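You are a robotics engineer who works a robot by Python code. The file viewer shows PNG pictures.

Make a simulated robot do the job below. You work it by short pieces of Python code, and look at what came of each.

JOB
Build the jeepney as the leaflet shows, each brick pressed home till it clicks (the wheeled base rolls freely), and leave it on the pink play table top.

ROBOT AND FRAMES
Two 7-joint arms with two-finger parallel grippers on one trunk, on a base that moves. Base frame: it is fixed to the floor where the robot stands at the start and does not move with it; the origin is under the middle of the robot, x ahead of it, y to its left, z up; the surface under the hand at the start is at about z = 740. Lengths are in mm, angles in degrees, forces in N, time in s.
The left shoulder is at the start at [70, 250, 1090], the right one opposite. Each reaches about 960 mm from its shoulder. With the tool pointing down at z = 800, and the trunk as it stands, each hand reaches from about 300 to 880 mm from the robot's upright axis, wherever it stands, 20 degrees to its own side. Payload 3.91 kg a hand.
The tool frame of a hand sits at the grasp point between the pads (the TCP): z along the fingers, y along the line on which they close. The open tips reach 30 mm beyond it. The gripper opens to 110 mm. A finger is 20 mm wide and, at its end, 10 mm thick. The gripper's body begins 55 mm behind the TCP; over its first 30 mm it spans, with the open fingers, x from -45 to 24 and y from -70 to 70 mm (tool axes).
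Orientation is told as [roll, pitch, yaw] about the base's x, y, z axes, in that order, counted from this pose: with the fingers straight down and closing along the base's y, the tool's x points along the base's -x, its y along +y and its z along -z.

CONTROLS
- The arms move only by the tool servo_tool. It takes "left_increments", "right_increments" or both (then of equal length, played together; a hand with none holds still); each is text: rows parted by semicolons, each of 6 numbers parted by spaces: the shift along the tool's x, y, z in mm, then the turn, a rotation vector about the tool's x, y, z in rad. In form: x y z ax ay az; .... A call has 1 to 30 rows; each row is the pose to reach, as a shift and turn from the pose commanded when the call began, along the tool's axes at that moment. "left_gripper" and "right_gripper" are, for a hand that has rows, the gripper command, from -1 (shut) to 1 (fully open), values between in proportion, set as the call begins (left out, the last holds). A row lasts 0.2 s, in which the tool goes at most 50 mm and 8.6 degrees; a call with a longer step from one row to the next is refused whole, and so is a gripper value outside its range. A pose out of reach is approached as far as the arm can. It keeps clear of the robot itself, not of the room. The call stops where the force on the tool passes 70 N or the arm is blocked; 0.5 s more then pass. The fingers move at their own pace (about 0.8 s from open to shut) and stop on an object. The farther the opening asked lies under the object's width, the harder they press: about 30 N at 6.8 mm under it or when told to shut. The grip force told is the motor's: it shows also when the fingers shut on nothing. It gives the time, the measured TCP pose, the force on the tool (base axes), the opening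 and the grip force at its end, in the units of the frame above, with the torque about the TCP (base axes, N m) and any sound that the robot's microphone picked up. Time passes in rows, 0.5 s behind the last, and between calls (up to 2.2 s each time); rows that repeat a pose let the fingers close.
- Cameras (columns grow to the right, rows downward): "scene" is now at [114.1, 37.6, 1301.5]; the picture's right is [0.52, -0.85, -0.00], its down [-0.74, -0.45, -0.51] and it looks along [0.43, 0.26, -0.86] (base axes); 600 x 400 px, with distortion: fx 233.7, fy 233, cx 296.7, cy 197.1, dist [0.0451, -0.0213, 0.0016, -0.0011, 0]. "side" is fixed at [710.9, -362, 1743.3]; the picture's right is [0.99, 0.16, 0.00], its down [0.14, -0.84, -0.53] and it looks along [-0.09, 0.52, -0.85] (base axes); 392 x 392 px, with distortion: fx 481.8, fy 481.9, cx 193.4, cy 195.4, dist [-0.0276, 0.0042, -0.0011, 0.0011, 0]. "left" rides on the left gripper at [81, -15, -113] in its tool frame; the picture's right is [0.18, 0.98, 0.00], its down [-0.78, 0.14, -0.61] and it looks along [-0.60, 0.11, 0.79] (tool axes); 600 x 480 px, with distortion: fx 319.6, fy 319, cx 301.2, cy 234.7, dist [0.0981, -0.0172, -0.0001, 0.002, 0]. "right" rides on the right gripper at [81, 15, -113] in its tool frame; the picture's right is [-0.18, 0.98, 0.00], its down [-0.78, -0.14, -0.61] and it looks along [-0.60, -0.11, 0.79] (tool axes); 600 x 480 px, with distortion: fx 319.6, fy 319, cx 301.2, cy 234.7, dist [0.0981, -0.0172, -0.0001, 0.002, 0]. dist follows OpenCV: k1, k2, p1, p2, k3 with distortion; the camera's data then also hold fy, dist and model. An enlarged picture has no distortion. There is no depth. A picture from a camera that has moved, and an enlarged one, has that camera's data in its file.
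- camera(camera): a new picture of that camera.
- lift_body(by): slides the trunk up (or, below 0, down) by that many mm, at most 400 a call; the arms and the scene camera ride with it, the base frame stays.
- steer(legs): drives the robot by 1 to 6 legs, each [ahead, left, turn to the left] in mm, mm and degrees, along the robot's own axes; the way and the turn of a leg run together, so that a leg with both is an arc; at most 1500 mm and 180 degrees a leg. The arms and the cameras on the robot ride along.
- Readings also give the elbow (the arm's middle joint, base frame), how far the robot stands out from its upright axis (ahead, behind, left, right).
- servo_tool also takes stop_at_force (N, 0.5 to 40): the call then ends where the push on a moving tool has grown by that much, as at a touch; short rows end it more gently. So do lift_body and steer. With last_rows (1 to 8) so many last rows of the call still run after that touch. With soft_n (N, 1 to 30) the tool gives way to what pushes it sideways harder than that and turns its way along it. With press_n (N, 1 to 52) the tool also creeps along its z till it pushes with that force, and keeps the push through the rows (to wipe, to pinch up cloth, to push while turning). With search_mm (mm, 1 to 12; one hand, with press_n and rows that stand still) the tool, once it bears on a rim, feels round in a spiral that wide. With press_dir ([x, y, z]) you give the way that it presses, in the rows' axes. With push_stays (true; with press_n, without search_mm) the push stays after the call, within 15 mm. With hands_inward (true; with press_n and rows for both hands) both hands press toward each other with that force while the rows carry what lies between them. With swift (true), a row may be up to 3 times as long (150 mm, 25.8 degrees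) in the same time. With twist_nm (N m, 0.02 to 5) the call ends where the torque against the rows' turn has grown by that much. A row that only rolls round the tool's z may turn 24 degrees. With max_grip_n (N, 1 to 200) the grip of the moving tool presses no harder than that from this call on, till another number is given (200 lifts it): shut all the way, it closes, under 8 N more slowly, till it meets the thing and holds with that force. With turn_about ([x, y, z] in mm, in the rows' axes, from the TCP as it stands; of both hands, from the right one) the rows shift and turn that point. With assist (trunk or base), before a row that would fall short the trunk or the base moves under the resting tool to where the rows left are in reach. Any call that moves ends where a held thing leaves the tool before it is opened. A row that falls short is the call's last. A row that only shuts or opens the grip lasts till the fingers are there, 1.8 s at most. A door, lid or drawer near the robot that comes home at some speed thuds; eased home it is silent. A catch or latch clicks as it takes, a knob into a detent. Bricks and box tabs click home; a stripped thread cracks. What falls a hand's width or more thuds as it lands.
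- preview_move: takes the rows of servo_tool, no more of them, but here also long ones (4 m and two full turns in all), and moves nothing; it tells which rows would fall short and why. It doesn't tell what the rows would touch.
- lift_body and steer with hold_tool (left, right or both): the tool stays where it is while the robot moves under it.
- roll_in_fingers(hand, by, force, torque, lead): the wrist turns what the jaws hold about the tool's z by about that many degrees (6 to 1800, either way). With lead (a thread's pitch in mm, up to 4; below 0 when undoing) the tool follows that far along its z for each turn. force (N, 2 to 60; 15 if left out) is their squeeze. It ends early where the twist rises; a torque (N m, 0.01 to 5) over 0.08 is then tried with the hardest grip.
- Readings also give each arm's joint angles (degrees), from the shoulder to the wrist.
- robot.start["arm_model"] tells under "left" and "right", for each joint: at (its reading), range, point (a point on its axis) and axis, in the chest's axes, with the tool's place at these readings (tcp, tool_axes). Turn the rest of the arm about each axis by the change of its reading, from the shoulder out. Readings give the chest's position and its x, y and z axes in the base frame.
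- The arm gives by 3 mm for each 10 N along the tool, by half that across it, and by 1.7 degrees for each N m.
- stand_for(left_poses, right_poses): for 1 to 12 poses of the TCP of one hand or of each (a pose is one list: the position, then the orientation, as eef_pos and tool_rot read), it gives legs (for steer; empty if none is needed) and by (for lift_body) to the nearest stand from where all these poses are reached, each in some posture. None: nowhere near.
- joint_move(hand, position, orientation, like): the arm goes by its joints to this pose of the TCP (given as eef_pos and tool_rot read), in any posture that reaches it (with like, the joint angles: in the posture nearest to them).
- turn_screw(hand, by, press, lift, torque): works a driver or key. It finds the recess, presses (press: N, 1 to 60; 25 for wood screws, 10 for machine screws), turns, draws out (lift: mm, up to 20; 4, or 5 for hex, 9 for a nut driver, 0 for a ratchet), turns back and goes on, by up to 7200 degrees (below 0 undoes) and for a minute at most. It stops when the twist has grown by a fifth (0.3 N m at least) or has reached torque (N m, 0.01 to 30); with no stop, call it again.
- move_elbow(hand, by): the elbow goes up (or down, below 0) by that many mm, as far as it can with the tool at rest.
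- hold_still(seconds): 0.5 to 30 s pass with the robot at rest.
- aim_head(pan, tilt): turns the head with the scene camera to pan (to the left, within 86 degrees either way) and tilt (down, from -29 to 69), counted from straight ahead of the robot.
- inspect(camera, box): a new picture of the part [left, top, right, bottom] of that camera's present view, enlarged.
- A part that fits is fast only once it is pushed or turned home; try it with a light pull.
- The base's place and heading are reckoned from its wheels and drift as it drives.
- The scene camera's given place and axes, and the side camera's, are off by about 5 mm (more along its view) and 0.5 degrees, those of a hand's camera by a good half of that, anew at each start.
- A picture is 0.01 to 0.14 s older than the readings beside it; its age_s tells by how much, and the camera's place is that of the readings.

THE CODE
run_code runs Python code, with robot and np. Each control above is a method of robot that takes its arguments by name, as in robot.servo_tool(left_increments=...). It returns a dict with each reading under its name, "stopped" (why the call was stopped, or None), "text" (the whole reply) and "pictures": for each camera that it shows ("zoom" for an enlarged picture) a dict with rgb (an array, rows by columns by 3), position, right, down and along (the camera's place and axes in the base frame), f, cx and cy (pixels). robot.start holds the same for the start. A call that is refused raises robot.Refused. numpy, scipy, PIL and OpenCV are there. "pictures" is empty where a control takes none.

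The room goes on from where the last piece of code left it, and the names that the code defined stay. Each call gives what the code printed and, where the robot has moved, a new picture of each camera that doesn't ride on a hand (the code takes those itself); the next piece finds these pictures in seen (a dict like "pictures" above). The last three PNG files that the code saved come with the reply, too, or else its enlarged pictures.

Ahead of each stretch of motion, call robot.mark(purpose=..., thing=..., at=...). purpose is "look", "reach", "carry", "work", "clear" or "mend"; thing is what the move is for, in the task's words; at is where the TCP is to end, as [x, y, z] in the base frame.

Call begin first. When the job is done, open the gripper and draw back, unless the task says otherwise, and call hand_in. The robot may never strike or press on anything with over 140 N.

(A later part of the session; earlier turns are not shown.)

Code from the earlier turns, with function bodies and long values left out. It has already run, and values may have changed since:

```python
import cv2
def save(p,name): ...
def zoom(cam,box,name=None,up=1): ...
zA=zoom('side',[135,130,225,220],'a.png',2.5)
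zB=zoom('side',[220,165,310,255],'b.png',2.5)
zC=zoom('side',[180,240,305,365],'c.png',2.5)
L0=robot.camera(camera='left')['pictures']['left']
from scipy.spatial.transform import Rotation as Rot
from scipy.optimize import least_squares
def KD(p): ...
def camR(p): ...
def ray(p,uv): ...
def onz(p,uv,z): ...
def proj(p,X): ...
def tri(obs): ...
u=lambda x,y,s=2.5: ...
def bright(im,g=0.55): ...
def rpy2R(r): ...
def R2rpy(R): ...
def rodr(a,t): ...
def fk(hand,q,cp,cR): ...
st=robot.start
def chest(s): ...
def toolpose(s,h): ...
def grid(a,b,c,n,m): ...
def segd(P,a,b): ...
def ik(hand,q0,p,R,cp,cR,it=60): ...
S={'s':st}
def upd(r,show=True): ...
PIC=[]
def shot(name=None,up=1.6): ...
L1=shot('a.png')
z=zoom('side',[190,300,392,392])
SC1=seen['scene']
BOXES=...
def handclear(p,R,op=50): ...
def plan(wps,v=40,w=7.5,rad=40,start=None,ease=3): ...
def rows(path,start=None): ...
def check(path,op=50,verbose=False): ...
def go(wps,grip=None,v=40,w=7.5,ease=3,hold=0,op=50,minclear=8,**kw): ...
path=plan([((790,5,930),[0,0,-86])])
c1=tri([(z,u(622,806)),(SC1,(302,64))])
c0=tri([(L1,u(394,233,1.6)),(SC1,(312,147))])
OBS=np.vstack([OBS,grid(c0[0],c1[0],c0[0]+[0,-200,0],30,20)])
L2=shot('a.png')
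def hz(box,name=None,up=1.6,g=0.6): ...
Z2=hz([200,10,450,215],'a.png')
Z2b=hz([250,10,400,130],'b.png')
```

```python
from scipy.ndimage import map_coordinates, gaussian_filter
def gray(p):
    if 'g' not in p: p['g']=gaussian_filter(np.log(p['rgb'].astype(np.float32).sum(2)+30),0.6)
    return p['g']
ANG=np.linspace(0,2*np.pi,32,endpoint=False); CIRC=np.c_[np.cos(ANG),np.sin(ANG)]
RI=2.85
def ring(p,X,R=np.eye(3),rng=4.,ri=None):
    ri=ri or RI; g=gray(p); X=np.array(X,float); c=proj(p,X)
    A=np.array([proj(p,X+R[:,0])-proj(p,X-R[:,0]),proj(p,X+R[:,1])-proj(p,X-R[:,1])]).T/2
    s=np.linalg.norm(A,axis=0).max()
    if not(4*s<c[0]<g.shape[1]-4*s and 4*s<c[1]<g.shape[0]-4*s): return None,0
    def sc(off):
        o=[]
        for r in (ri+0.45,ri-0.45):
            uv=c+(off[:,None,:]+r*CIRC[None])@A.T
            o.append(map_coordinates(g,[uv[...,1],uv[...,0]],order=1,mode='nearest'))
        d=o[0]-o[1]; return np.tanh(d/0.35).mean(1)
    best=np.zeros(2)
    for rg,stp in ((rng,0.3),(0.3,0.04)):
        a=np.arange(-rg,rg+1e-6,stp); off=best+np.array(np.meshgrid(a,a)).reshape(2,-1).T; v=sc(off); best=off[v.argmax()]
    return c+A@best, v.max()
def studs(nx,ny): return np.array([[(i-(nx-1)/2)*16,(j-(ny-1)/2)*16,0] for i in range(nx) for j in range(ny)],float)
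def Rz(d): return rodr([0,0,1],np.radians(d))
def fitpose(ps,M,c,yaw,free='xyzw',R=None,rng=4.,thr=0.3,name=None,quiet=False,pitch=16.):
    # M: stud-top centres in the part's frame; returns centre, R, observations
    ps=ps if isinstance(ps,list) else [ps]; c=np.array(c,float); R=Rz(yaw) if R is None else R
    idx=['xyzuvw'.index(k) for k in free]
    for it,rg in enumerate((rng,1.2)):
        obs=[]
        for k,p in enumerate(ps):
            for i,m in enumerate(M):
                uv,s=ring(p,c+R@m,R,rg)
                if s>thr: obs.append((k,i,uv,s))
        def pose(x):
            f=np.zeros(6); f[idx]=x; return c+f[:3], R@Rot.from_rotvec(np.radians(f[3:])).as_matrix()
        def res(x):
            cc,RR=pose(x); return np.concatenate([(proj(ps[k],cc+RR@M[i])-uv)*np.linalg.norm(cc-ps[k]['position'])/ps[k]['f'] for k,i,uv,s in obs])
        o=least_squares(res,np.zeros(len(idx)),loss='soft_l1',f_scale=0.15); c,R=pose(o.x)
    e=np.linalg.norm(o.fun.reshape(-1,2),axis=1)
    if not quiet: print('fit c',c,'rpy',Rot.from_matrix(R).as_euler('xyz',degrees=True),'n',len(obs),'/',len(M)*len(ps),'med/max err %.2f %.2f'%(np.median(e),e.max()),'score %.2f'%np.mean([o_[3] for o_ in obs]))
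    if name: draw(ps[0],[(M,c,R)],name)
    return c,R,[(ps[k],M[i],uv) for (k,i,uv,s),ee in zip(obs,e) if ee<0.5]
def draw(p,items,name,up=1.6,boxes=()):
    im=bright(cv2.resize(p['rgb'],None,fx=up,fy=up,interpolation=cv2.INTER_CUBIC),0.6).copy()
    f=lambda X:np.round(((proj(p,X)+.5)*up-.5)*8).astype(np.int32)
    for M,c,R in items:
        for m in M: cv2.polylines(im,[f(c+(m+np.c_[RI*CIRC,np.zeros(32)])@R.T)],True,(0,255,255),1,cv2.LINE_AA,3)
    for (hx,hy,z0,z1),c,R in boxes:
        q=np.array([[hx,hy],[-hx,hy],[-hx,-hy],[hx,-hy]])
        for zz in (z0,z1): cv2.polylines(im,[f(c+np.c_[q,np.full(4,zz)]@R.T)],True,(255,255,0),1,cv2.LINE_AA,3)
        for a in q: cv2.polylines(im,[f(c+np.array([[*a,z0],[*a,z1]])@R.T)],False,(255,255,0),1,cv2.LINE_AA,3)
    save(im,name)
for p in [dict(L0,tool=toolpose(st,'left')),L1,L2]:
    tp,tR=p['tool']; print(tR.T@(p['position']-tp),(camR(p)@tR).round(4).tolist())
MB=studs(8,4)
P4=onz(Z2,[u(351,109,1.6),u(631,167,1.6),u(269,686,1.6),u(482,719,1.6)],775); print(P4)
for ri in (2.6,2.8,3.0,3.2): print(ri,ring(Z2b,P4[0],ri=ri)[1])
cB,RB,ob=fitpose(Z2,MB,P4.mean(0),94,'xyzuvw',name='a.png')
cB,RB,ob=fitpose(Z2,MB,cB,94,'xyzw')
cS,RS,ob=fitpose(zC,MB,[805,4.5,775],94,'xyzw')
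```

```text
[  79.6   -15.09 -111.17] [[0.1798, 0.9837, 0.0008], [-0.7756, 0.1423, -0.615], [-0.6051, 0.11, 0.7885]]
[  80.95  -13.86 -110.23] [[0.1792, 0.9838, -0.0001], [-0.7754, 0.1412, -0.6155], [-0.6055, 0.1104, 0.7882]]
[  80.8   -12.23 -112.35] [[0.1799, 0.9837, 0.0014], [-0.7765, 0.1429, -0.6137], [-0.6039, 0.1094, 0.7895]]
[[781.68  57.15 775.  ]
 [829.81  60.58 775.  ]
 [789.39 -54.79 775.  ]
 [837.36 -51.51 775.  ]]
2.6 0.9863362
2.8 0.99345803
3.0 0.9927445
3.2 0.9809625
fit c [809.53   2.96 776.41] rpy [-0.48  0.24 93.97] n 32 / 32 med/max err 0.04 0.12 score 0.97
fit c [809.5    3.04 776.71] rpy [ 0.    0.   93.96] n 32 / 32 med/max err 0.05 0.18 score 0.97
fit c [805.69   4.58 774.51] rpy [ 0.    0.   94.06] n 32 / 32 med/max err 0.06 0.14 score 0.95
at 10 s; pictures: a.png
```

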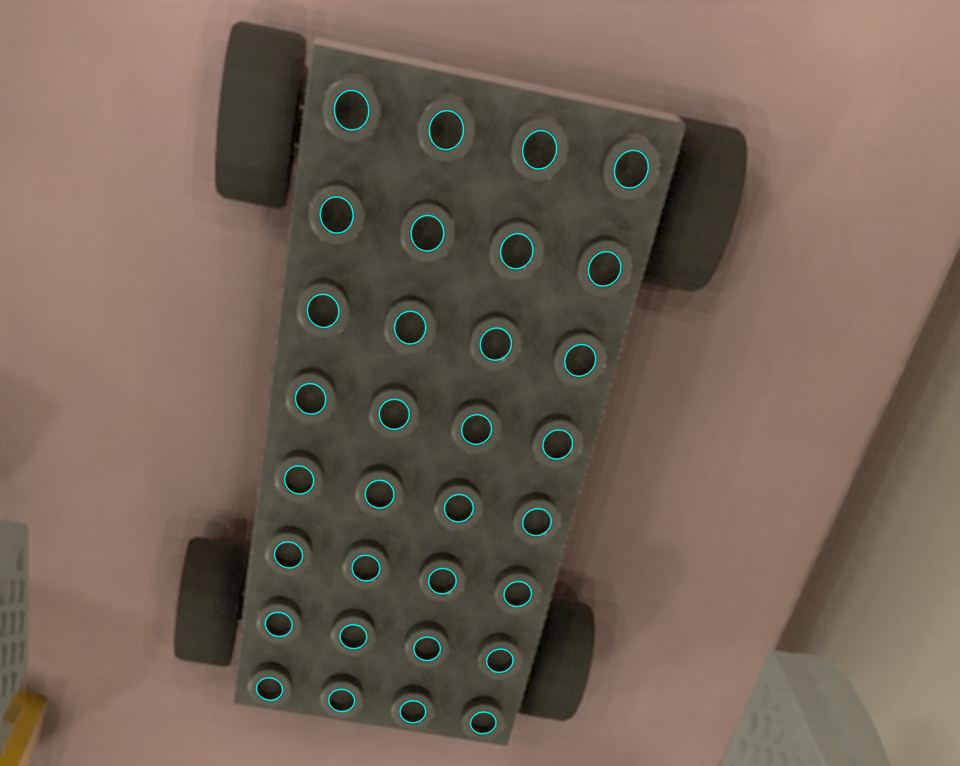

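```python
CAMP=np.array([81,-15,-113.]); _M=np.array([[0.1796,0.9837,0.0005],[-0.7758,0.1421,-0.6147],[-0.6048,0.11,0.7887]]); U_,_,V_=np.linalg.svd(_M); CAMR=U_@V_
S['cmd']=(np.array([798,9.3,900.]),rpy2R([0.2,0.05,-86]))
def repose(p):
    tp,tR=p['cmd']; p['position']=tp+tR@CAMP; A=CAMR@tR.T; p['right'],p['down'],p['along']=A; return p
def tag(p):
    p['given']={k:p[k] for k in ('position','right','down','along')}; p['cmd']=S['cmd']; p['tool']=toolpose(S['s'],'left'); return repose(p)
def hz(box,name=None,up=1.6,g=0.6):
    z=tag(zoom('left',box))
    if name: save(bright(cv2.resize(z['rgb'],None,fx=up,fy=up,interpolation=cv2.INTER_CUBIC),g),name)
    return z
def shot(name=None,up=1.6):
    p=tag(robot.camera(camera='left')['pictures']['left']); PIC.append(p)
    if name: save(bright(cv2.resize(p['rgb'],None,fx=up,fy=up,interpolation=cv2.INTER_CUBIC),0.7),name)
    return p
def hzat(X,margin=14,name=None,full=None):
    p=repose(dict(L2,cmd=S['cmd'])); X=np.array(X,float).reshape(-1,3); uv=proj(p,X); m=margin*320/np.linalg.norm(X.mean(0)-p['position'])
    a=uv.min(0)-m; b=uv.max(0)+m; c=(a+b)/2; h=max((b-a)[1],(b-a)[0]*0.8,80); w=h*1.25
    c=np.clip(c,[w/2,h/2],[600-w/2,480-h/2])
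    return hz([c[0]-w/2,c[1]-h/2,c[0]+w/2,c[1]+h/2],name)
def go(wps,grip=None,v=40,w=7.5,ease=3,hold=0,op=50,minclear=8,**kw):
    path=plan(wps,v,w,ease=ease,start=S['cmd']); path+= [path[-1]]*hold; res=check(path,op)
    assert res[:,:4].min()>minclear,'clearance'
    a=dict(left_increments=rows(path,S['cmd']),**kw)
    if grip is not None: a['left_gripper']=float(np.clip(grip/55-1,-1,1))
    r=upd(robot.servo_tool(**a))
    if r['stopped'] or 'press_n' in kw: S['cmd']=(toolpose(r,'left')[0],path[-1][1])
    else: S['cmd']=path[-1]
    print('   meas-cmd',toolpose(r,'left')[0]-S['cmd'][0]); return r
def grip(op,n=1,**kw):
    return upd(robot.servo_tool(left_increments='; '.join(['0 0 0 0 0 0']*n),left_gripper=float(np.clip(op/55-1,-1,1)),**kw))
tag(Z2); cB,RB,ob=fitpose(Z2,MB,cB,94,'xyzw'); CAL=[('base0',ob)]
r=go([((cB[0],cB[1],840),[0,0,-86.05]),((cB[0],cB[1],786),None)],v=30,op=92)
shot('a.png')
Z3=hzat(cB+MB@RB.T,10); c_,R_,ob=fitpose(Z3,MB,cB,94,'xyzw',name='b.png'); CAL.append(('base0',ob))
```

```text
fit c [806.52   3.28 777.42] rpy [ 0.    0.   93.96] n 32 / 32 med/max err 0.07 0.18 score 0.97
rows 6 clear upper/fore/hand/wall [106. 105. 124.  25.] ikerr 0.0 q end [ 54.  48. -81.  52.  82. -62. -31.] elbow [ 605.  258. 1155.]
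t 11.4 pos [804.6, 4.6, 787.2] rot [-0.2, 0.0, -85.9] F [0.3, -0.4, -0.8] M [0.02, -0.02, 0.04] open 92.0 grip 0.1 
   q [54.3, 49.1, -80.9, 55.0, 81.1, -61.7, -29.4] elbow [603.9, 265.4, 1160.6] stopped None {"left joints allow a turn about the tool's z of": [140.0, -200.0]}
   meas-cmd [-1.92  1.32  1.2 ]
fit c [808.04   2.46 776.83] rpy [ 0.    0.   93.79] n 28 / 32 med/max err 0.09 0.37 score 0.91
at 11 s; pictures: scene, side, a.png, b.png
```

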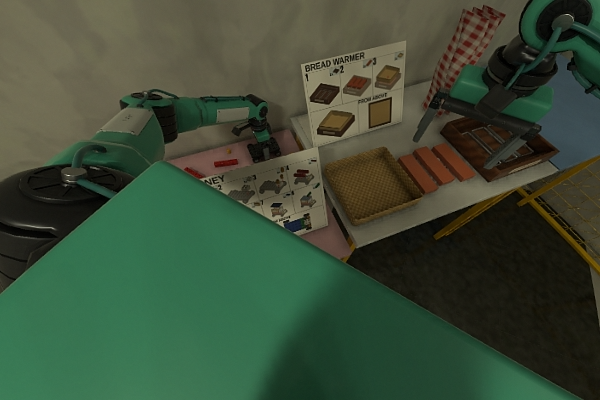

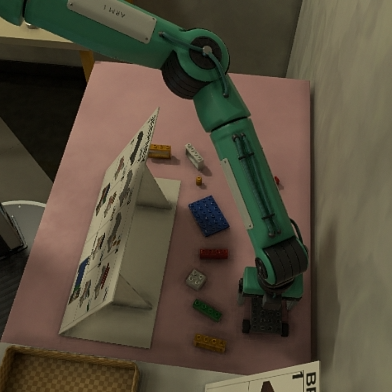

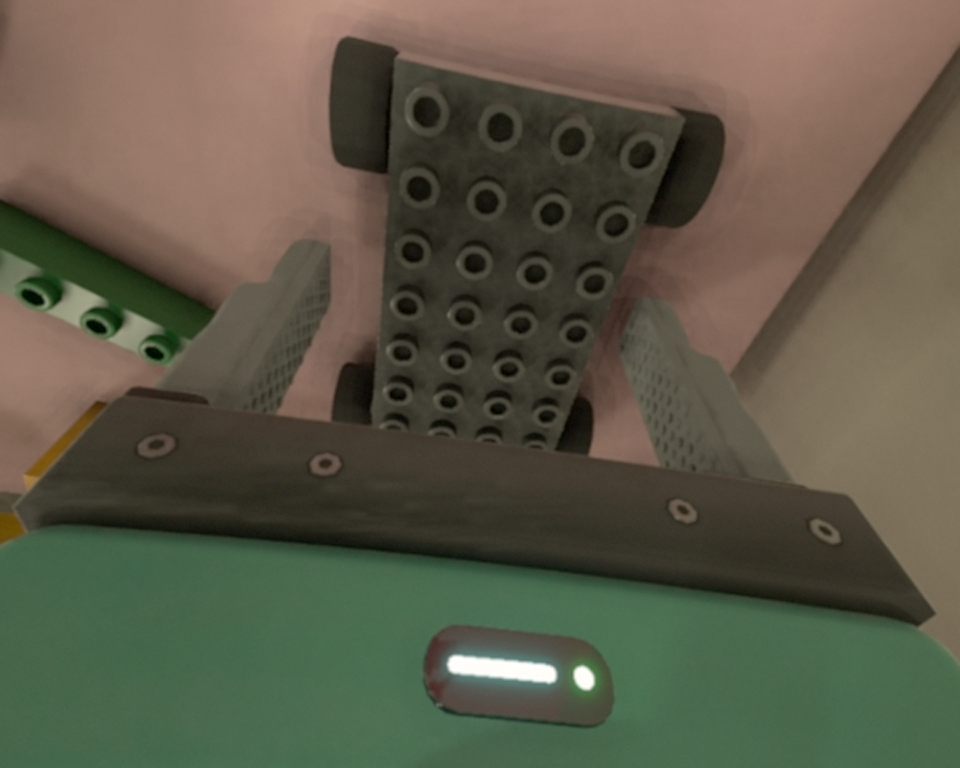

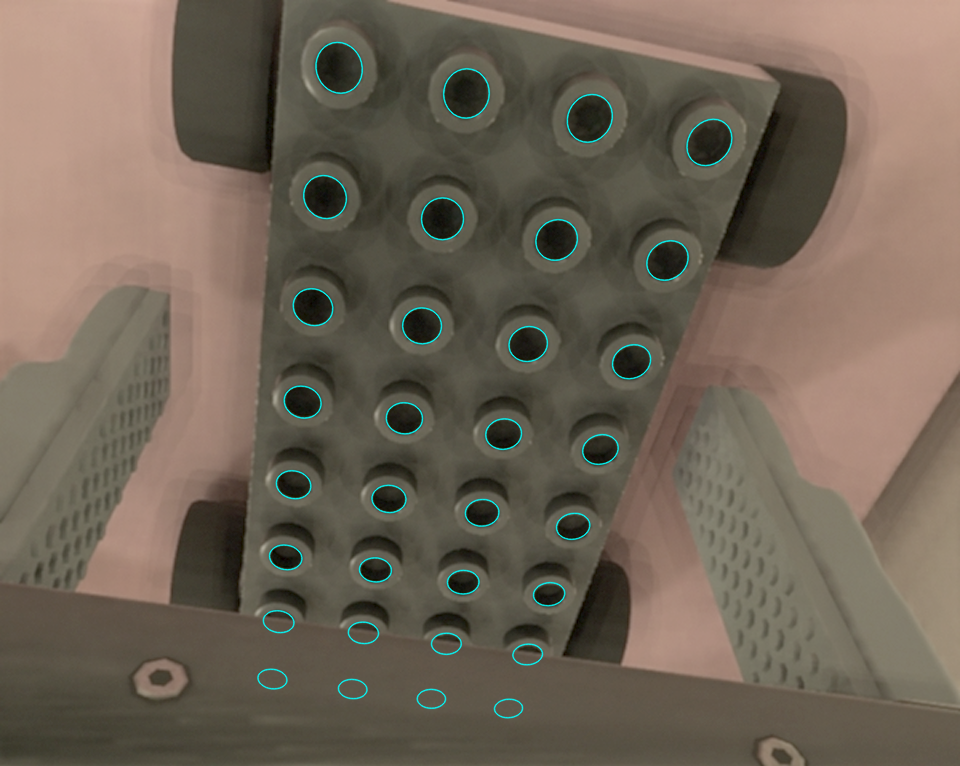

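```python
p,R=S['cmd']
r=go([(p+[1.3,-0.5,0],None)],grip=54,hold=2,op=92)
def intool(c,R,pose=None):
    tp,tR=pose or S['cmd']; return tR.T@(c-tp), tR.T@R
MBv=MB[MB[:,0]>-30]
Z=hzat(cB+MB@RB.T,10); c_,R_,ob=fitpose(Z,MBv,c_,94,'xyzuvw'); hb=intool(c_,R_); print('in tool',hb[0],Rot.from_matrix(hb[1]@np.diag([1,-1,-1])).as_euler('xyz',degrees=True))
```

```text
rows 3 clear upper/fore/hand/wall [106. 104. 124.  24.] ikerr 0.0 q end [ 54.  48. -81.  52.  82. -62. -31.] elbow [ 605.  257. 1154.]
t 12.7 pos [805.4, 3.6, 787.4] rot [-0.3, 0.0, -85.9] F [0.7, 0.9, -0.4] M [-0.02, 0.01, 0.02] open 62.9 grip 26.1 
   q [54.3, 48.9, -80.8, 54.6, 81.1, -61.8, -29.7] elbow [604.6, 265.7, 1155.5] stopped None {'left_mean force': [-0.23, 0.02, 0.15], 'right_mean force': [-0.07, -0.09, -0.01], "left joints allow a turn about the tool's z of": [140.0, -200.0]}
   meas-cmd [-2.42  0.82  1.4 ]
fit c [807.24   2.36 777.93] rpy [-0.79  0.19 93.81] n 24 / 24 med/max err 0.04 0.16 score 0.99
in tool [-0.38 -0.61  8.07] [-0.79 -0.19  0.14]
at 13 s; pictures: scene, side, 040_zoom.png
```

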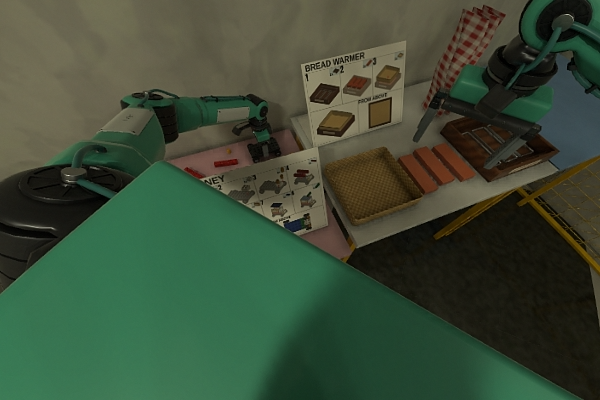

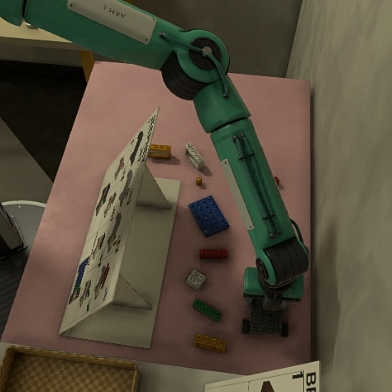

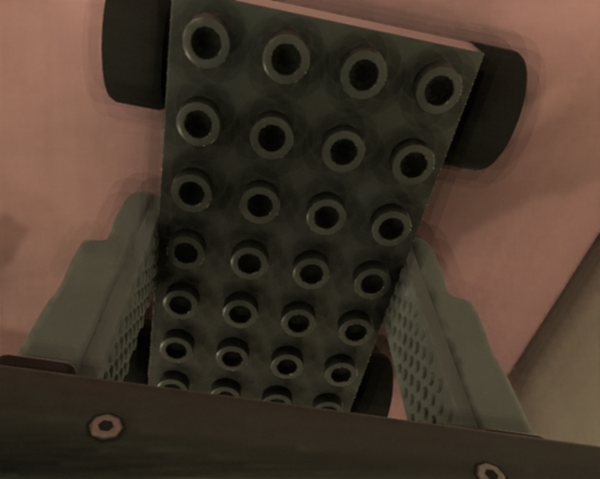

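```python
robot.mark(purpose='carry',thing='wheeled base',at=[700,490,786])
p,R=S['cmd']
r=go([(p+[-4,0,62],None),((700,490,852),[0,0,-90]),((700,490,792),None)],v=40,op=64)
tp,tR=S['cmd']; c_=tp+tR@hb[0]
Z=hzat(c_+MB@Rz(90).T,10,'a.png'); c_,R_,ob=fitpose(Z,MBv,c_,90,'xyzuvw'); hb=intool(c_,R_); print('in tool',hb[0],Rot.from_matrix(hb[1]@np.diag([1,-1,-1])).as_euler('xyz',degrees=True))
z=zoom('side',[215,85,295,165],'b.png',2.5)
```

```text
rows 18 clear upper/fore/hand/wall [109. 108. 124.  24.] ikerr 0.0 q end [  35.   93. -105.   80.  122.  -24.  -75.] elbow [ 543.  516. 1317.]
t 17.5 pos [697.5, 492.0, 792.4] rot [-0.2, 0.1, -89.9] F [-0.2, -0.6, -1.8] M [0.01, 0.01, 0.01] open 62.9 grip 26.4 
   q [33.9, 94.0, -104.1, 81.0, 121.0, -23.3, -73.9] elbow [539.4, 519.7, 1317.3] stopped None {"left joints allow a turn about the tool's z of": [100.0, -240.0]}
   meas-cmd [-2.5  2.   0.4]
fit c [699.37 489.56 783.8 ] rpy [-0.7   0.26 89.85] n 24 / 24 med/max err 0.04 0.19 score 0.97
in tool [-0.44 -0.63  8.2 ] [-0.7  -0.26  0.15]
at 18 s; pictures: scene, side, a.png, b.png
```

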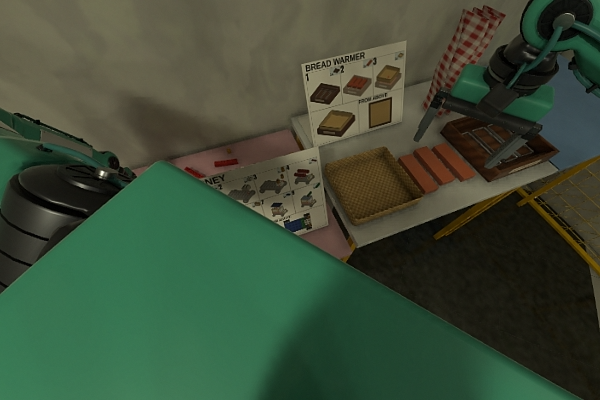

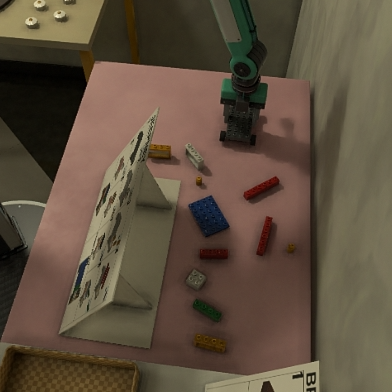

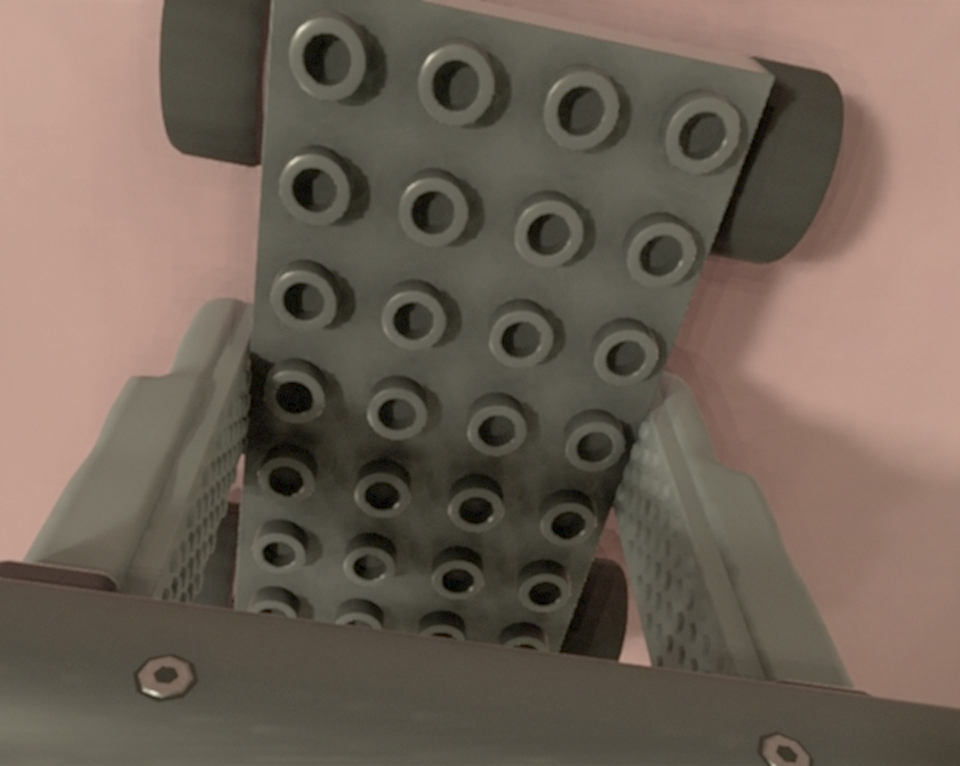

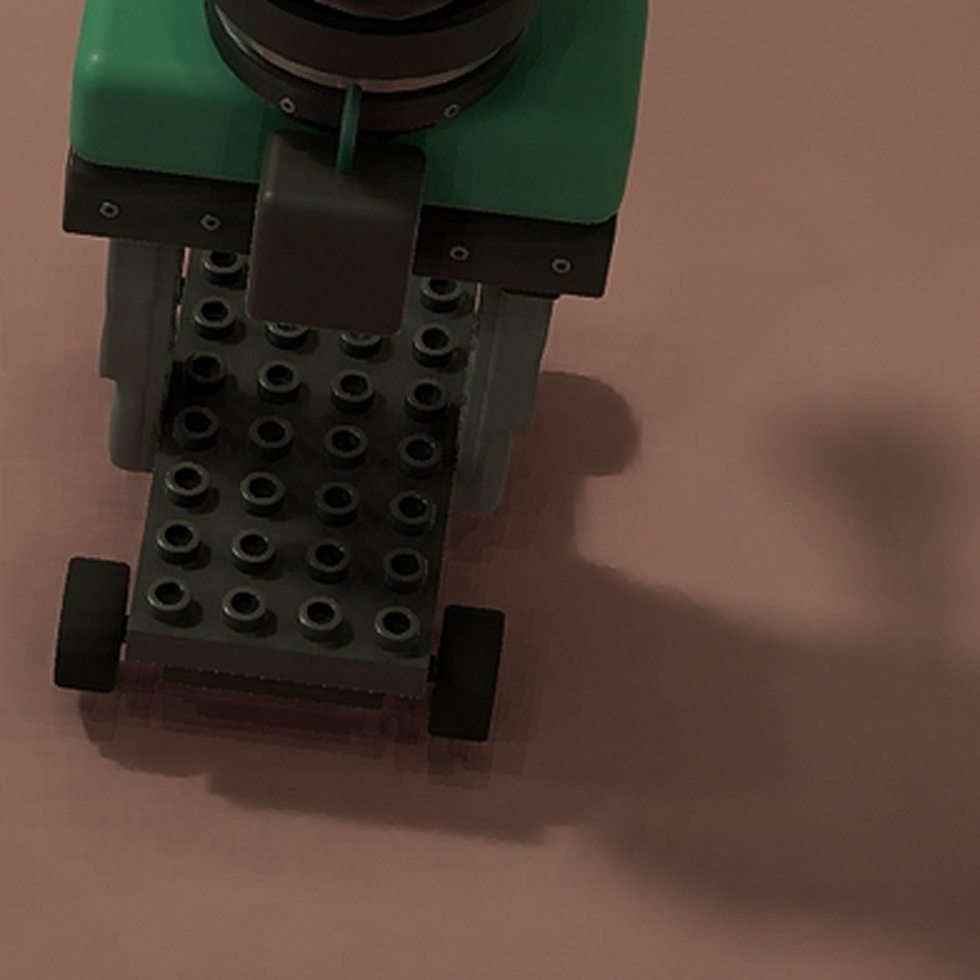

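```python
Rc=Rot.from_euler('xyz',[0.48,0.22,-0.15],degrees=True).as_matrix(); CAMR=CAMR@Rc.T; CAMP=np.array([81,-13.6,-113.])
def repose(p):
    tp=p['cmd'][0]; tR=p['tool'][1] if 'tool' in p else p['cmd'][1]
    p['position']=tp+tR@CAMP; A=CAMR@tR.T; p['right'],p['down'],p['along']=A; return p
def hzat(X,margin=14,name=None):
    p=repose(dict(L2,cmd=S['cmd'],tool=toolpose(S['s'],'left'))); X=np.array(X,float).reshape(-1,3); uv=proj(p,X); m=margin*320/np.linalg.norm(X.mean(0)-p['position'])
    a=np.maximum(uv.min(0)-m,0); b=np.minimum(uv.max(0)+m,[600,480]); c=(a+b)/2; h=min(480,max((b-a)[1],(b-a)[0]*0.8,80)); w=h*1.25
    c=np.clip(c,[w/2,h/2],[600-w/2,480-h/2])
    return hz([c[0]-w/2,c[1]-h/2,c[0]+w/2,c[1]+h/2],name)
def now(): return S['cmd'][0],toolpose(S['s'],'left')[1]
def down(d,step=1.5,**kw):
    p,R=S['cmd']; n=int(np.ceil(d/step)); path=[(p-[0,0,d*(i+1)/n],R) for i in range(n)]
    m0=toolpose(S['s'],'left')[0]
    r=upd(robot.servo_tool(left_increments=rows(path,S['cmd']),**kw)); m1=toolpose(r,'left')[0]
    S['cmd']=(p+[0,0,m1[2]-m0[2]],R) if r['stopped'] else path[-1]
    print('   moved',m1-m0); return r
r=down(9,1.5,stop_at_force=3); print(r['text'])
```

```text
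t 19.3 pos [697.1, 490.7, 785.4] rot [-0.2, 0.1, -89.9] F [-0.5, -0.4, -0.1] M [0.03, 0.01, 0.02] open 62.9 grip 26.1 
   q [33.6, 93.1, -104.2, 80.2, 121.7, -23.0, -74.3] elbow [543.5, 516.6, 1317.7] stopped stopped in row 6 (left hand): the force on the tool changed by as much as was asked; the commanded pose now lies on the row's line, as far along as the tool got {"left joints allow a turn about the tool's z of": [100.0, -240.0], 'stopped in row 6 (left hand)': "the force on the tool changed by as much as was asked; the commanded pose now lies on the row's line, as far along as the tool got"}
   moved [-0.4 -1.3 -7. ]
time_s: 19.3
left_eef_pos: [697.1, 490.7, 785.4]
left_tool_rot: [-0.2, 0.1, -89.9]
left_contact_force: [-0.5, -0.4, -0.1]
left_moment: [0.03, 0.01, 0.02]
left_opening: 62.9
left_grip_force: 26.1
left_joint angles: [33.6, 93.1, -104.2, 80.2, 121.7, -23.0, -74.3]
left_elbow: [543.5, 516.6, 1317.7]
right_eef_pos: [283.5, -265.2, 1233.0]
right_tool_rot: [-0.2, 0.2, -50.2]
right_contact_force: [0.5, 0.9, -0.6]
right_moment: [0.0, -0.01, -0.02]
right_opening: 109.7
right_grip_force: 0.1
right_joint angles: [92.9, 25.8, -76.6, 108.6, -82.7, 103.0, -96.0]
right_elbow: [-30.0, -445.7, 1338.5]
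left joints allow a turn about the tool's z of: [100.0, -240.0]
trunk travel left (down, up): [-751.0, 189.0]
robot x, y, heading: [2.5, 147.8, -50.3]
stands out: [544.0, 290.0, 815.0, 476.0]
chest position: [7.0, 147.9, 1315.6]
chest axes: [[0.6402, -0.7682, -0.0027], [0.7682, 0.6402, -0.0021], [0.0033, -0.0007, 1.0]]
head pan, tilt: [31.3, 59.3]
stopped in row 6 (left hand): the force on the tool changed by as much as was asked; the commanded pose now lies on the row's line, as far along as the tool got
at 19 s; pictures: scene, side
```

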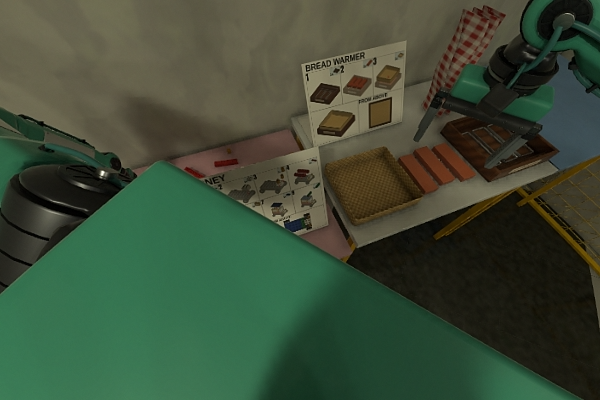

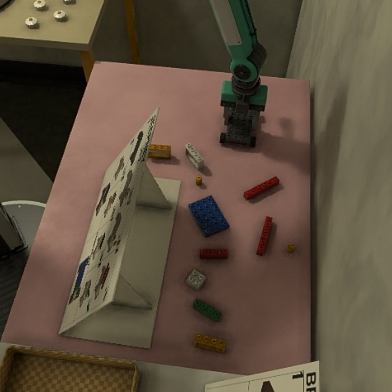

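```python
PART={}
for nm,z,M,c,yaw in [('w22',zC,studs(2,2),(650.6,38.6,763),-25),('green',zC,studs(4,1),(684.4,-25.7,763),-22.5),('y1',zC,studs(4,1),(700.3,-96.1,783),-5.3),('red4',zC,studs(4,1),(680,107.2,763),8.2),
    ('redA',zB,studs(6,1),(771,301.6,763),39.3),('redB',zB,studs(6,1),(789.2,171.8,763),81.8),('ww',zA,studs(4,1),(593.3,361.7,783),-47),('y2',zA,studs(4,1),(501,363.5,783),4.2),('blue',zA,studs(6,4),(653.4,207,750),-55.3)]:
    print(nm,end=' '); c,R,ob=fitpose(z,M,c,yaw,'xyw'); PART[nm]=(c,Rot.from_matrix(R).as_euler('xyz',degrees=True)[2],M)
robot.mark(purpose='clear',thing='wheeled base',at=[700,490,850])
grip(80,2)
robot.mark(purpose='reach',thing='white 2x2 brick',at=[652,37,778])
p,R=S['cmd']
r=go([(p+[0,0,65],None),((665,120,865),[0,0,-30]),((652,37,845),[0,0,-25])],v=42,op=80)
c,yaw,M=PART['w22']
Z=hzat(c+M@Rz(yaw).T,22); c,R,ob=fitpose(Z,M,c+[1.5,-2,2],yaw,'xyzw'); draw(Z,[(M,c,R)],'a.png',boxes=[((15.9,15.9,-4.5,-23.7),c,R)])
shot('b.png')
zs=zoom('side',[205,85,275,155]); cS,RS,ob=fitpose(zs,MB,[697,492,774.5],90,'xyw',name='c.png')
```

```text
w22 fit c [650.57  38.59 763.  ] rpy [  0.     0.   -24.89] n 4 / 4 med/max err 0.04 0.08 score 0.94
green fit c [684.5  -25.88 763.  ] rpy [  0.     0.   -22.32] n 4 / 4 med/max err 0.05 0.13 score 0.94
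y1 fit c [700.52 -96.04 783.  ] rpy [ 0.   0.  -5.3] n 4 / 4 med/max err 0.03 0.06 score 0.94
red4 fit c [679.89 107.42 763.  ] rpy [0.   0.   8.25] n 4 / 4 med/max err 0.05 0.08 score 0.89
redA fit c [770.97 301.91 763.  ] rpy [ 0.    0.   39.62] n 6 / 6 med/max err 0.09 0.23 score 0.92
redB fit c [789.26 171.96 763.  ] rpy [ 0.    0.   81.84] n 6 / 6 med/max err 0.08 0.14 score 0.94
ww fit c [593.33 361.83 783.  ] rpy [  0.     0.   -47.09] n 4 / 4 med/max err 0.05 0.08 score 0.97
y2 fit c [500.65 363.9  783.  ] rpy [0.   0.   4.11] n 3 / 4 med/max err 0.05 0.05 score 0.97
blue fit c [653.43 207.74 750.  ] rpy [  0.     0.   -55.15] n 16 / 24 med/max err 0.06 0.13 score 0.96
t 21.0 pos [698.2, 491.1, 786.5] rot [-0.3, -0.1, -89.8] F [0.4, 0.2, 0.1] M [0.01, 0.0, 0.0] open 79.9 grip 0.1 
   q [33.6, 93.1, -104.3, 80.2, 121.9, -23.0, -74.5] elbow [543.5, 516.6, 1317.7] stopped None {'left_mean force': [0.14, 0.03, 0.12], 'right_mean force': [-0.03, -0.09, 0.07], "left joints allow a turn about the tool's z of": [100.0, -240.0]}
rows 15 clear upper/fore/hand/wall [146.  62.   0. 114.] ikerr 0.0 q end [ 46.  64. -75.  96.  68. -67.  59.] elbow [ 601.  372. 1185.]
Traceback (most recent call last):
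  File "code19", line 10, in <module>
    r=go([(p+[0,0,65],None),((665,120,865),[0,0,-30]),((652,37,845),[0,0,-25])],v=42,op=80)
  File "code15", line 23, in go
    assert res[:,:4].min()>minclear,'clearance'
           ^^^^^^^^^^^^^^^^^^^^^^^^
AssertionError: clearance
at 21 s; pictures: scene, side
```

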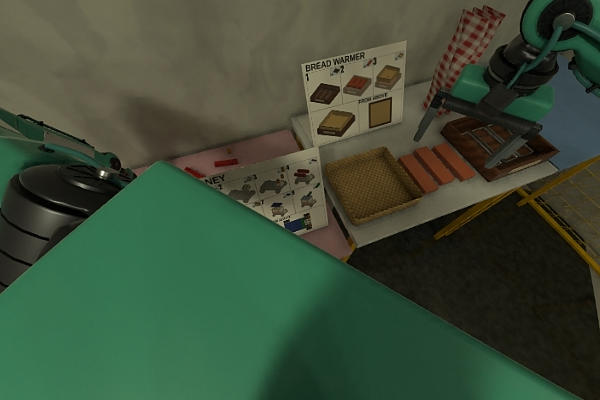

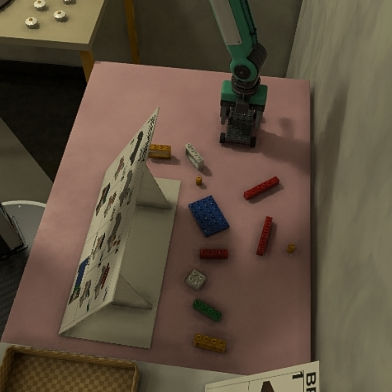

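```python
p,R=S['cmd']
r=go([(p+[0,0,65],None),((665,120,862),[0,0,-112]),((652,37,842),[0,0,-115])],v=42,op=80)
c,yaw,M=PART['w22']
Z=hzat(c+M@Rz(yaw).T,22); c,R,ob=fitpose(Z,M,c+[1.5,-2,2],yaw,'xyzw'); draw(Z,[(M,c,R)],'a.png',boxes=[((15.9,15.9,-4.5,-23.7),c,R)])
shot('b.png')
zs=zoom('side',[205,85,275,155]); cS,RS,ob=fitpose(zs,MB,[697,492,774.5],90,'xyw',name='c.png')
```

```text
rows 15 clear upper/fore/hand/wall [147.  62.  57. 114.] ikerr 0.0 q end [ 47.  64. -77.  96.  68. -66. -30.] elbow [ 602.  370. 1188.]
t 24.5 pos [651.0, 38.1, 844.0] rot [-0.1, -0.2, -114.9] F [-0.1, -0.6, 0.1] M [-0.03, -0.01, -0.02] open 79.9 grip 0.1 
   q [47.1, 64.7, -77.0, 97.0, 68.1, -66.5, -29.8] elbow [598.1, 374.8, 1188.1] stopped None {"left joints allow a turn about the tool's z of": [140.0, -210.0]}
   meas-cmd [-1.   1.1  2. ]
fit c [654.34  38.71 763.22] rpy [  0.     0.   -24.89] n 4 / 4 med/max err 0.05 0.06 score 0.99
fit c [695.97 488.84 774.5 ] rpy [ 0.    0.   90.05] n 32 / 32 med/max err 0.14 0.34 score 0.98
at 24 s; pictures: scene, side, a.png, b.png, c.png
```

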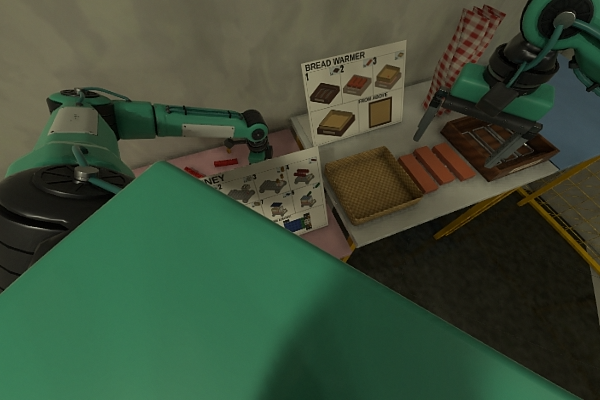

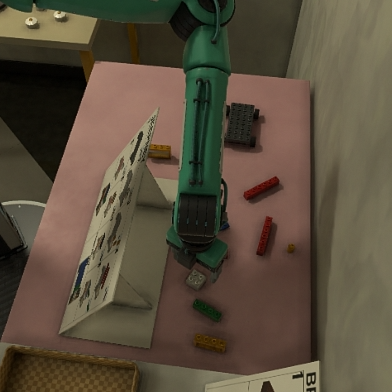

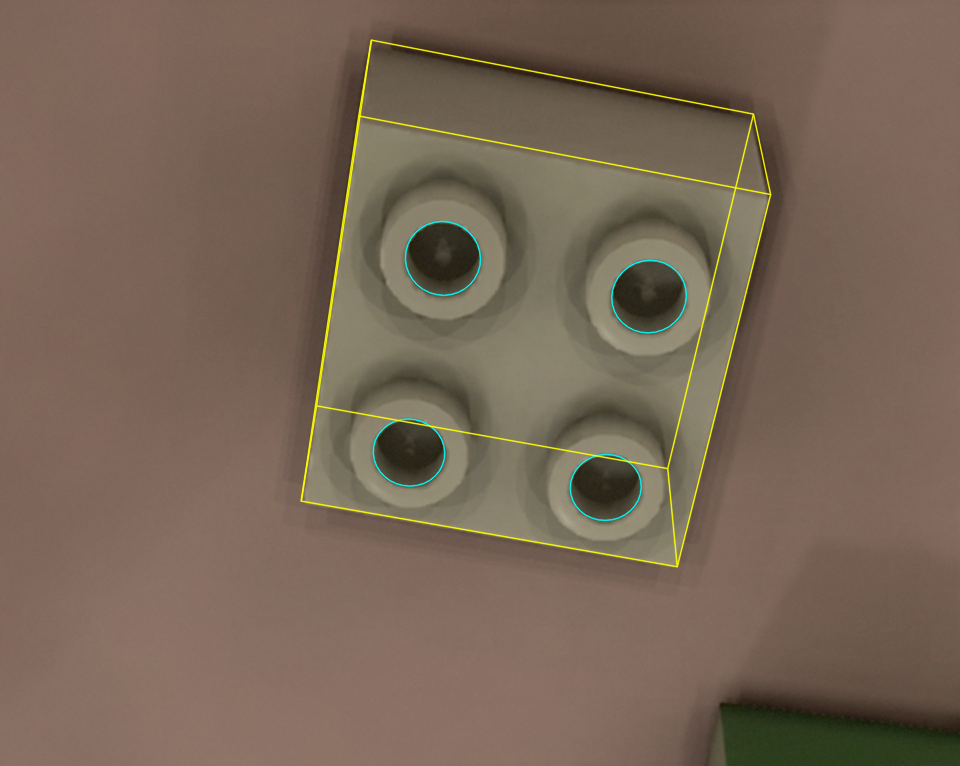

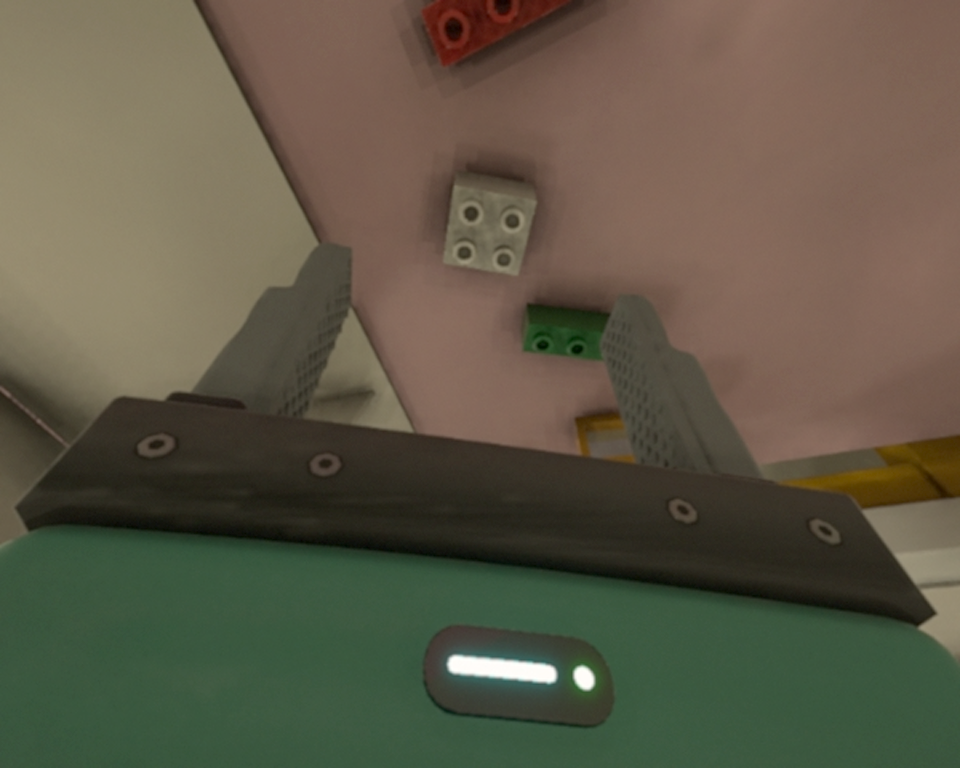

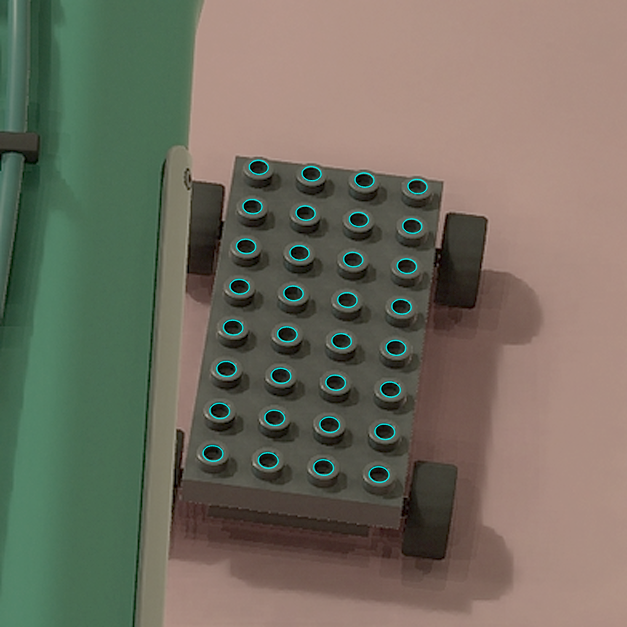

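```python
def yawof(R): return Rot.from_matrix(R).as_euler('xyz',degrees=True)[2]
FL=np.diag([1.,-1,-1])
def showheld(c,R):
    h=intool(c,R,now()); e=Rot.from_matrix(h[1]@FL).as_euler('xyz',degrees=True); print('   in tool',h[0],e); return h
M=studs(2,2)
r=go([((c[0],c[1],800),[0,0,-114.9]),((c[0],c[1],776.5),None)],grip=52,v=28,op=52)
Z=hzat(c+M@Rz(65).T,26); c,R,ob=fitpose(Z,M,c,65.1,'xyzw'); h=showheld(c,R)
draw(Z,[(M,c,R)],'a.png',boxes=[((15.9,15.9,-4.5,-23.7),c,R)])
```

```text
rows 5 clear upper/fore/hand/wall [113.  47.  58. 174.] ikerr 0.0 q end [ 43.  59. -79.  88.  66. -60. -32.] elbow [ 594.  351. 1157.]
t 25.9 pos [653.9, 37.0, 792.1] rot [1.7, 0.0, -114.6] F [-4.6, 6.2, 34.6] M [-0.23, -0.84, 0.1] open 51.0 grip 0.0 
   q [43.4, 60.9, -77.8, 90.7, 64.4, -60.9, -30.2] elbow [594.6, 357.6, 1165.5] stopped None {"left joints allow a turn about the tool's z of": [140.0, -210.0]}
   meas-cmd [-0.44 -1.71 15.6 ]
fit c [655.85  40.63 762.01] rpy [ 0.    0.   65.35] n 1 / 4 med/max err 0.00 0.00 score 0.98
   in tool [ 2.37  0.14 14.5 ] [ 1.7  -0.    0.05]
at 26 s; pictures: scene, side, a.png
```

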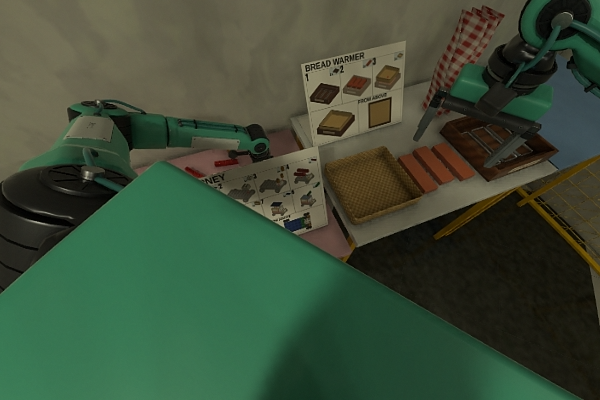

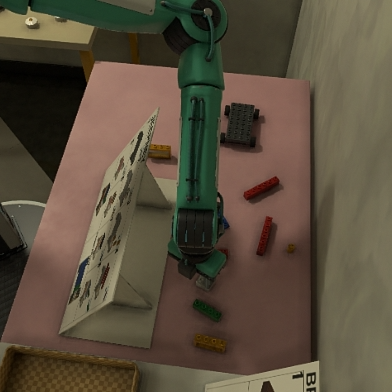

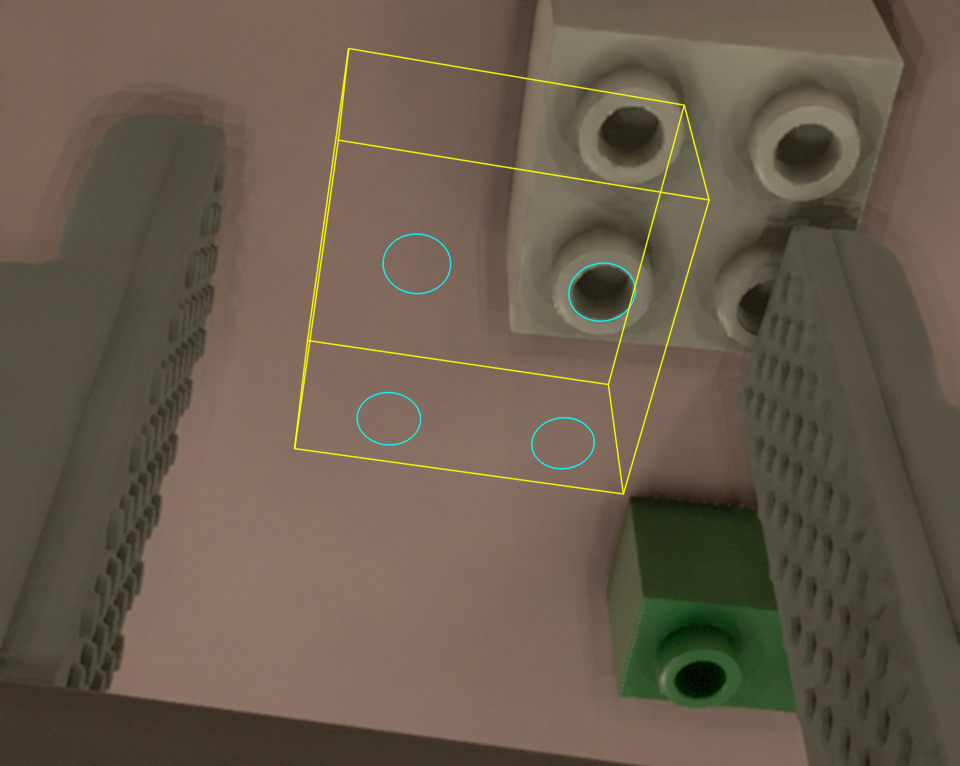

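```python
print(S['s']['text'])
zs=zoom('side',[165,235,245,325]); save(bright(cv2.resize(zs['rgb'],None,fx=2.5,fy=2.5,interpolation=cv2.INTER_CUBIC)),'a.png')
p=shot('b.png'); g=dict(p,**p['given'])
print(proj(g,PART['green'][0]+[3,0,0]+studs(4,1)@Rz(-22.3).T)*1.6, proj(g,np.array([654.3,38.7,763.2])+studs(2,2)@Rz(-24.9).T)*1.6)
print(proj(zs,PART['w22'][0]+studs(2,2)@Rz(-24.9).T)*2.5)
print(rows(plan([((654.34,38.71,800),[0,0,-114.9]),((654.34,38.71,776.5),None)],28,start=(np.array([652,37,842.]),rpy2R([0,0,-115]))),(np.array([652,37,842.]),rpy2R([0,0,-115]))))
```

```text
time_s: 25.9
left_eef_pos: [653.9, 37.0, 792.1]
left_tool_rot: [1.7, 0.0, -114.6]
left_contact_force: [-4.6, 6.2, 34.6]
left_moment: [-0.23, -0.84, 0.1]
left_opening: 51.0
left_grip_force: 0.0
left_joint angles: [43.4, 60.9, -77.8, 90.7, 64.4, -60.9, -30.2]
left_elbow: [594.6, 357.6, 1165.5]
right_eef_pos: [282.4, -264.9, 1233.0]
right_tool_rot: [0.0, 0.1, -50.2]
right_contact_force: [0.5, 0.0, -0.6]
right_moment: [0.02, 0.04, -0.03]
right_opening: 109.7
right_grip_force: 0.1
right_joint angles: [92.9, 25.6, -76.7, 108.3, -82.7, 103.1, -96.1]
right_elbow: [-28.0, -448.7, 1339.3]
left joints allow a turn about the tool's z of: [140.0, -210.0]
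trunk travel left (down, up): [-751.0, 189.0]
robot x, y, heading: [2.4, 147.9, -50.3]
stands out: [563.0, 290.0, 664.0, 478.0]
chest position: [1.8, 147.8, 1313.9]
chest axes: [[0.6405, -0.768, -0.0003], [0.768, 0.6405, 0.0009], [-0.0005, -0.0008, 1.0]]
head pan, tilt: [31.3, 59.3]
[[542.08 416.72]
 [583.73 420.29]
 [625.03 423.88]
 [666.13 427.48]] [[447.11 316.85]
 [454.69 271.7 ]
 [496.18 323.85]
 [506.85 279.81]]
[[336.29 471.7 ]
 [381.25 410.01]
 [402.64 514.2 ]
 [447.35 451.95]]
0.19 0.11 3.18 0.00000 0.00000 -0.00013; 1.31 0.72 21.68 0.00000 0.00000 -0.00090; 2.35 1.29 43.44 0.00000 0.00000 -0.00161; 2.54 1.40 62.26 0.00000 0.00000 -0.00175; 2.54 1.40 65.50 0.00000 0.00000 -0.00175
at 26 s; pictures: a.png, b.png
```

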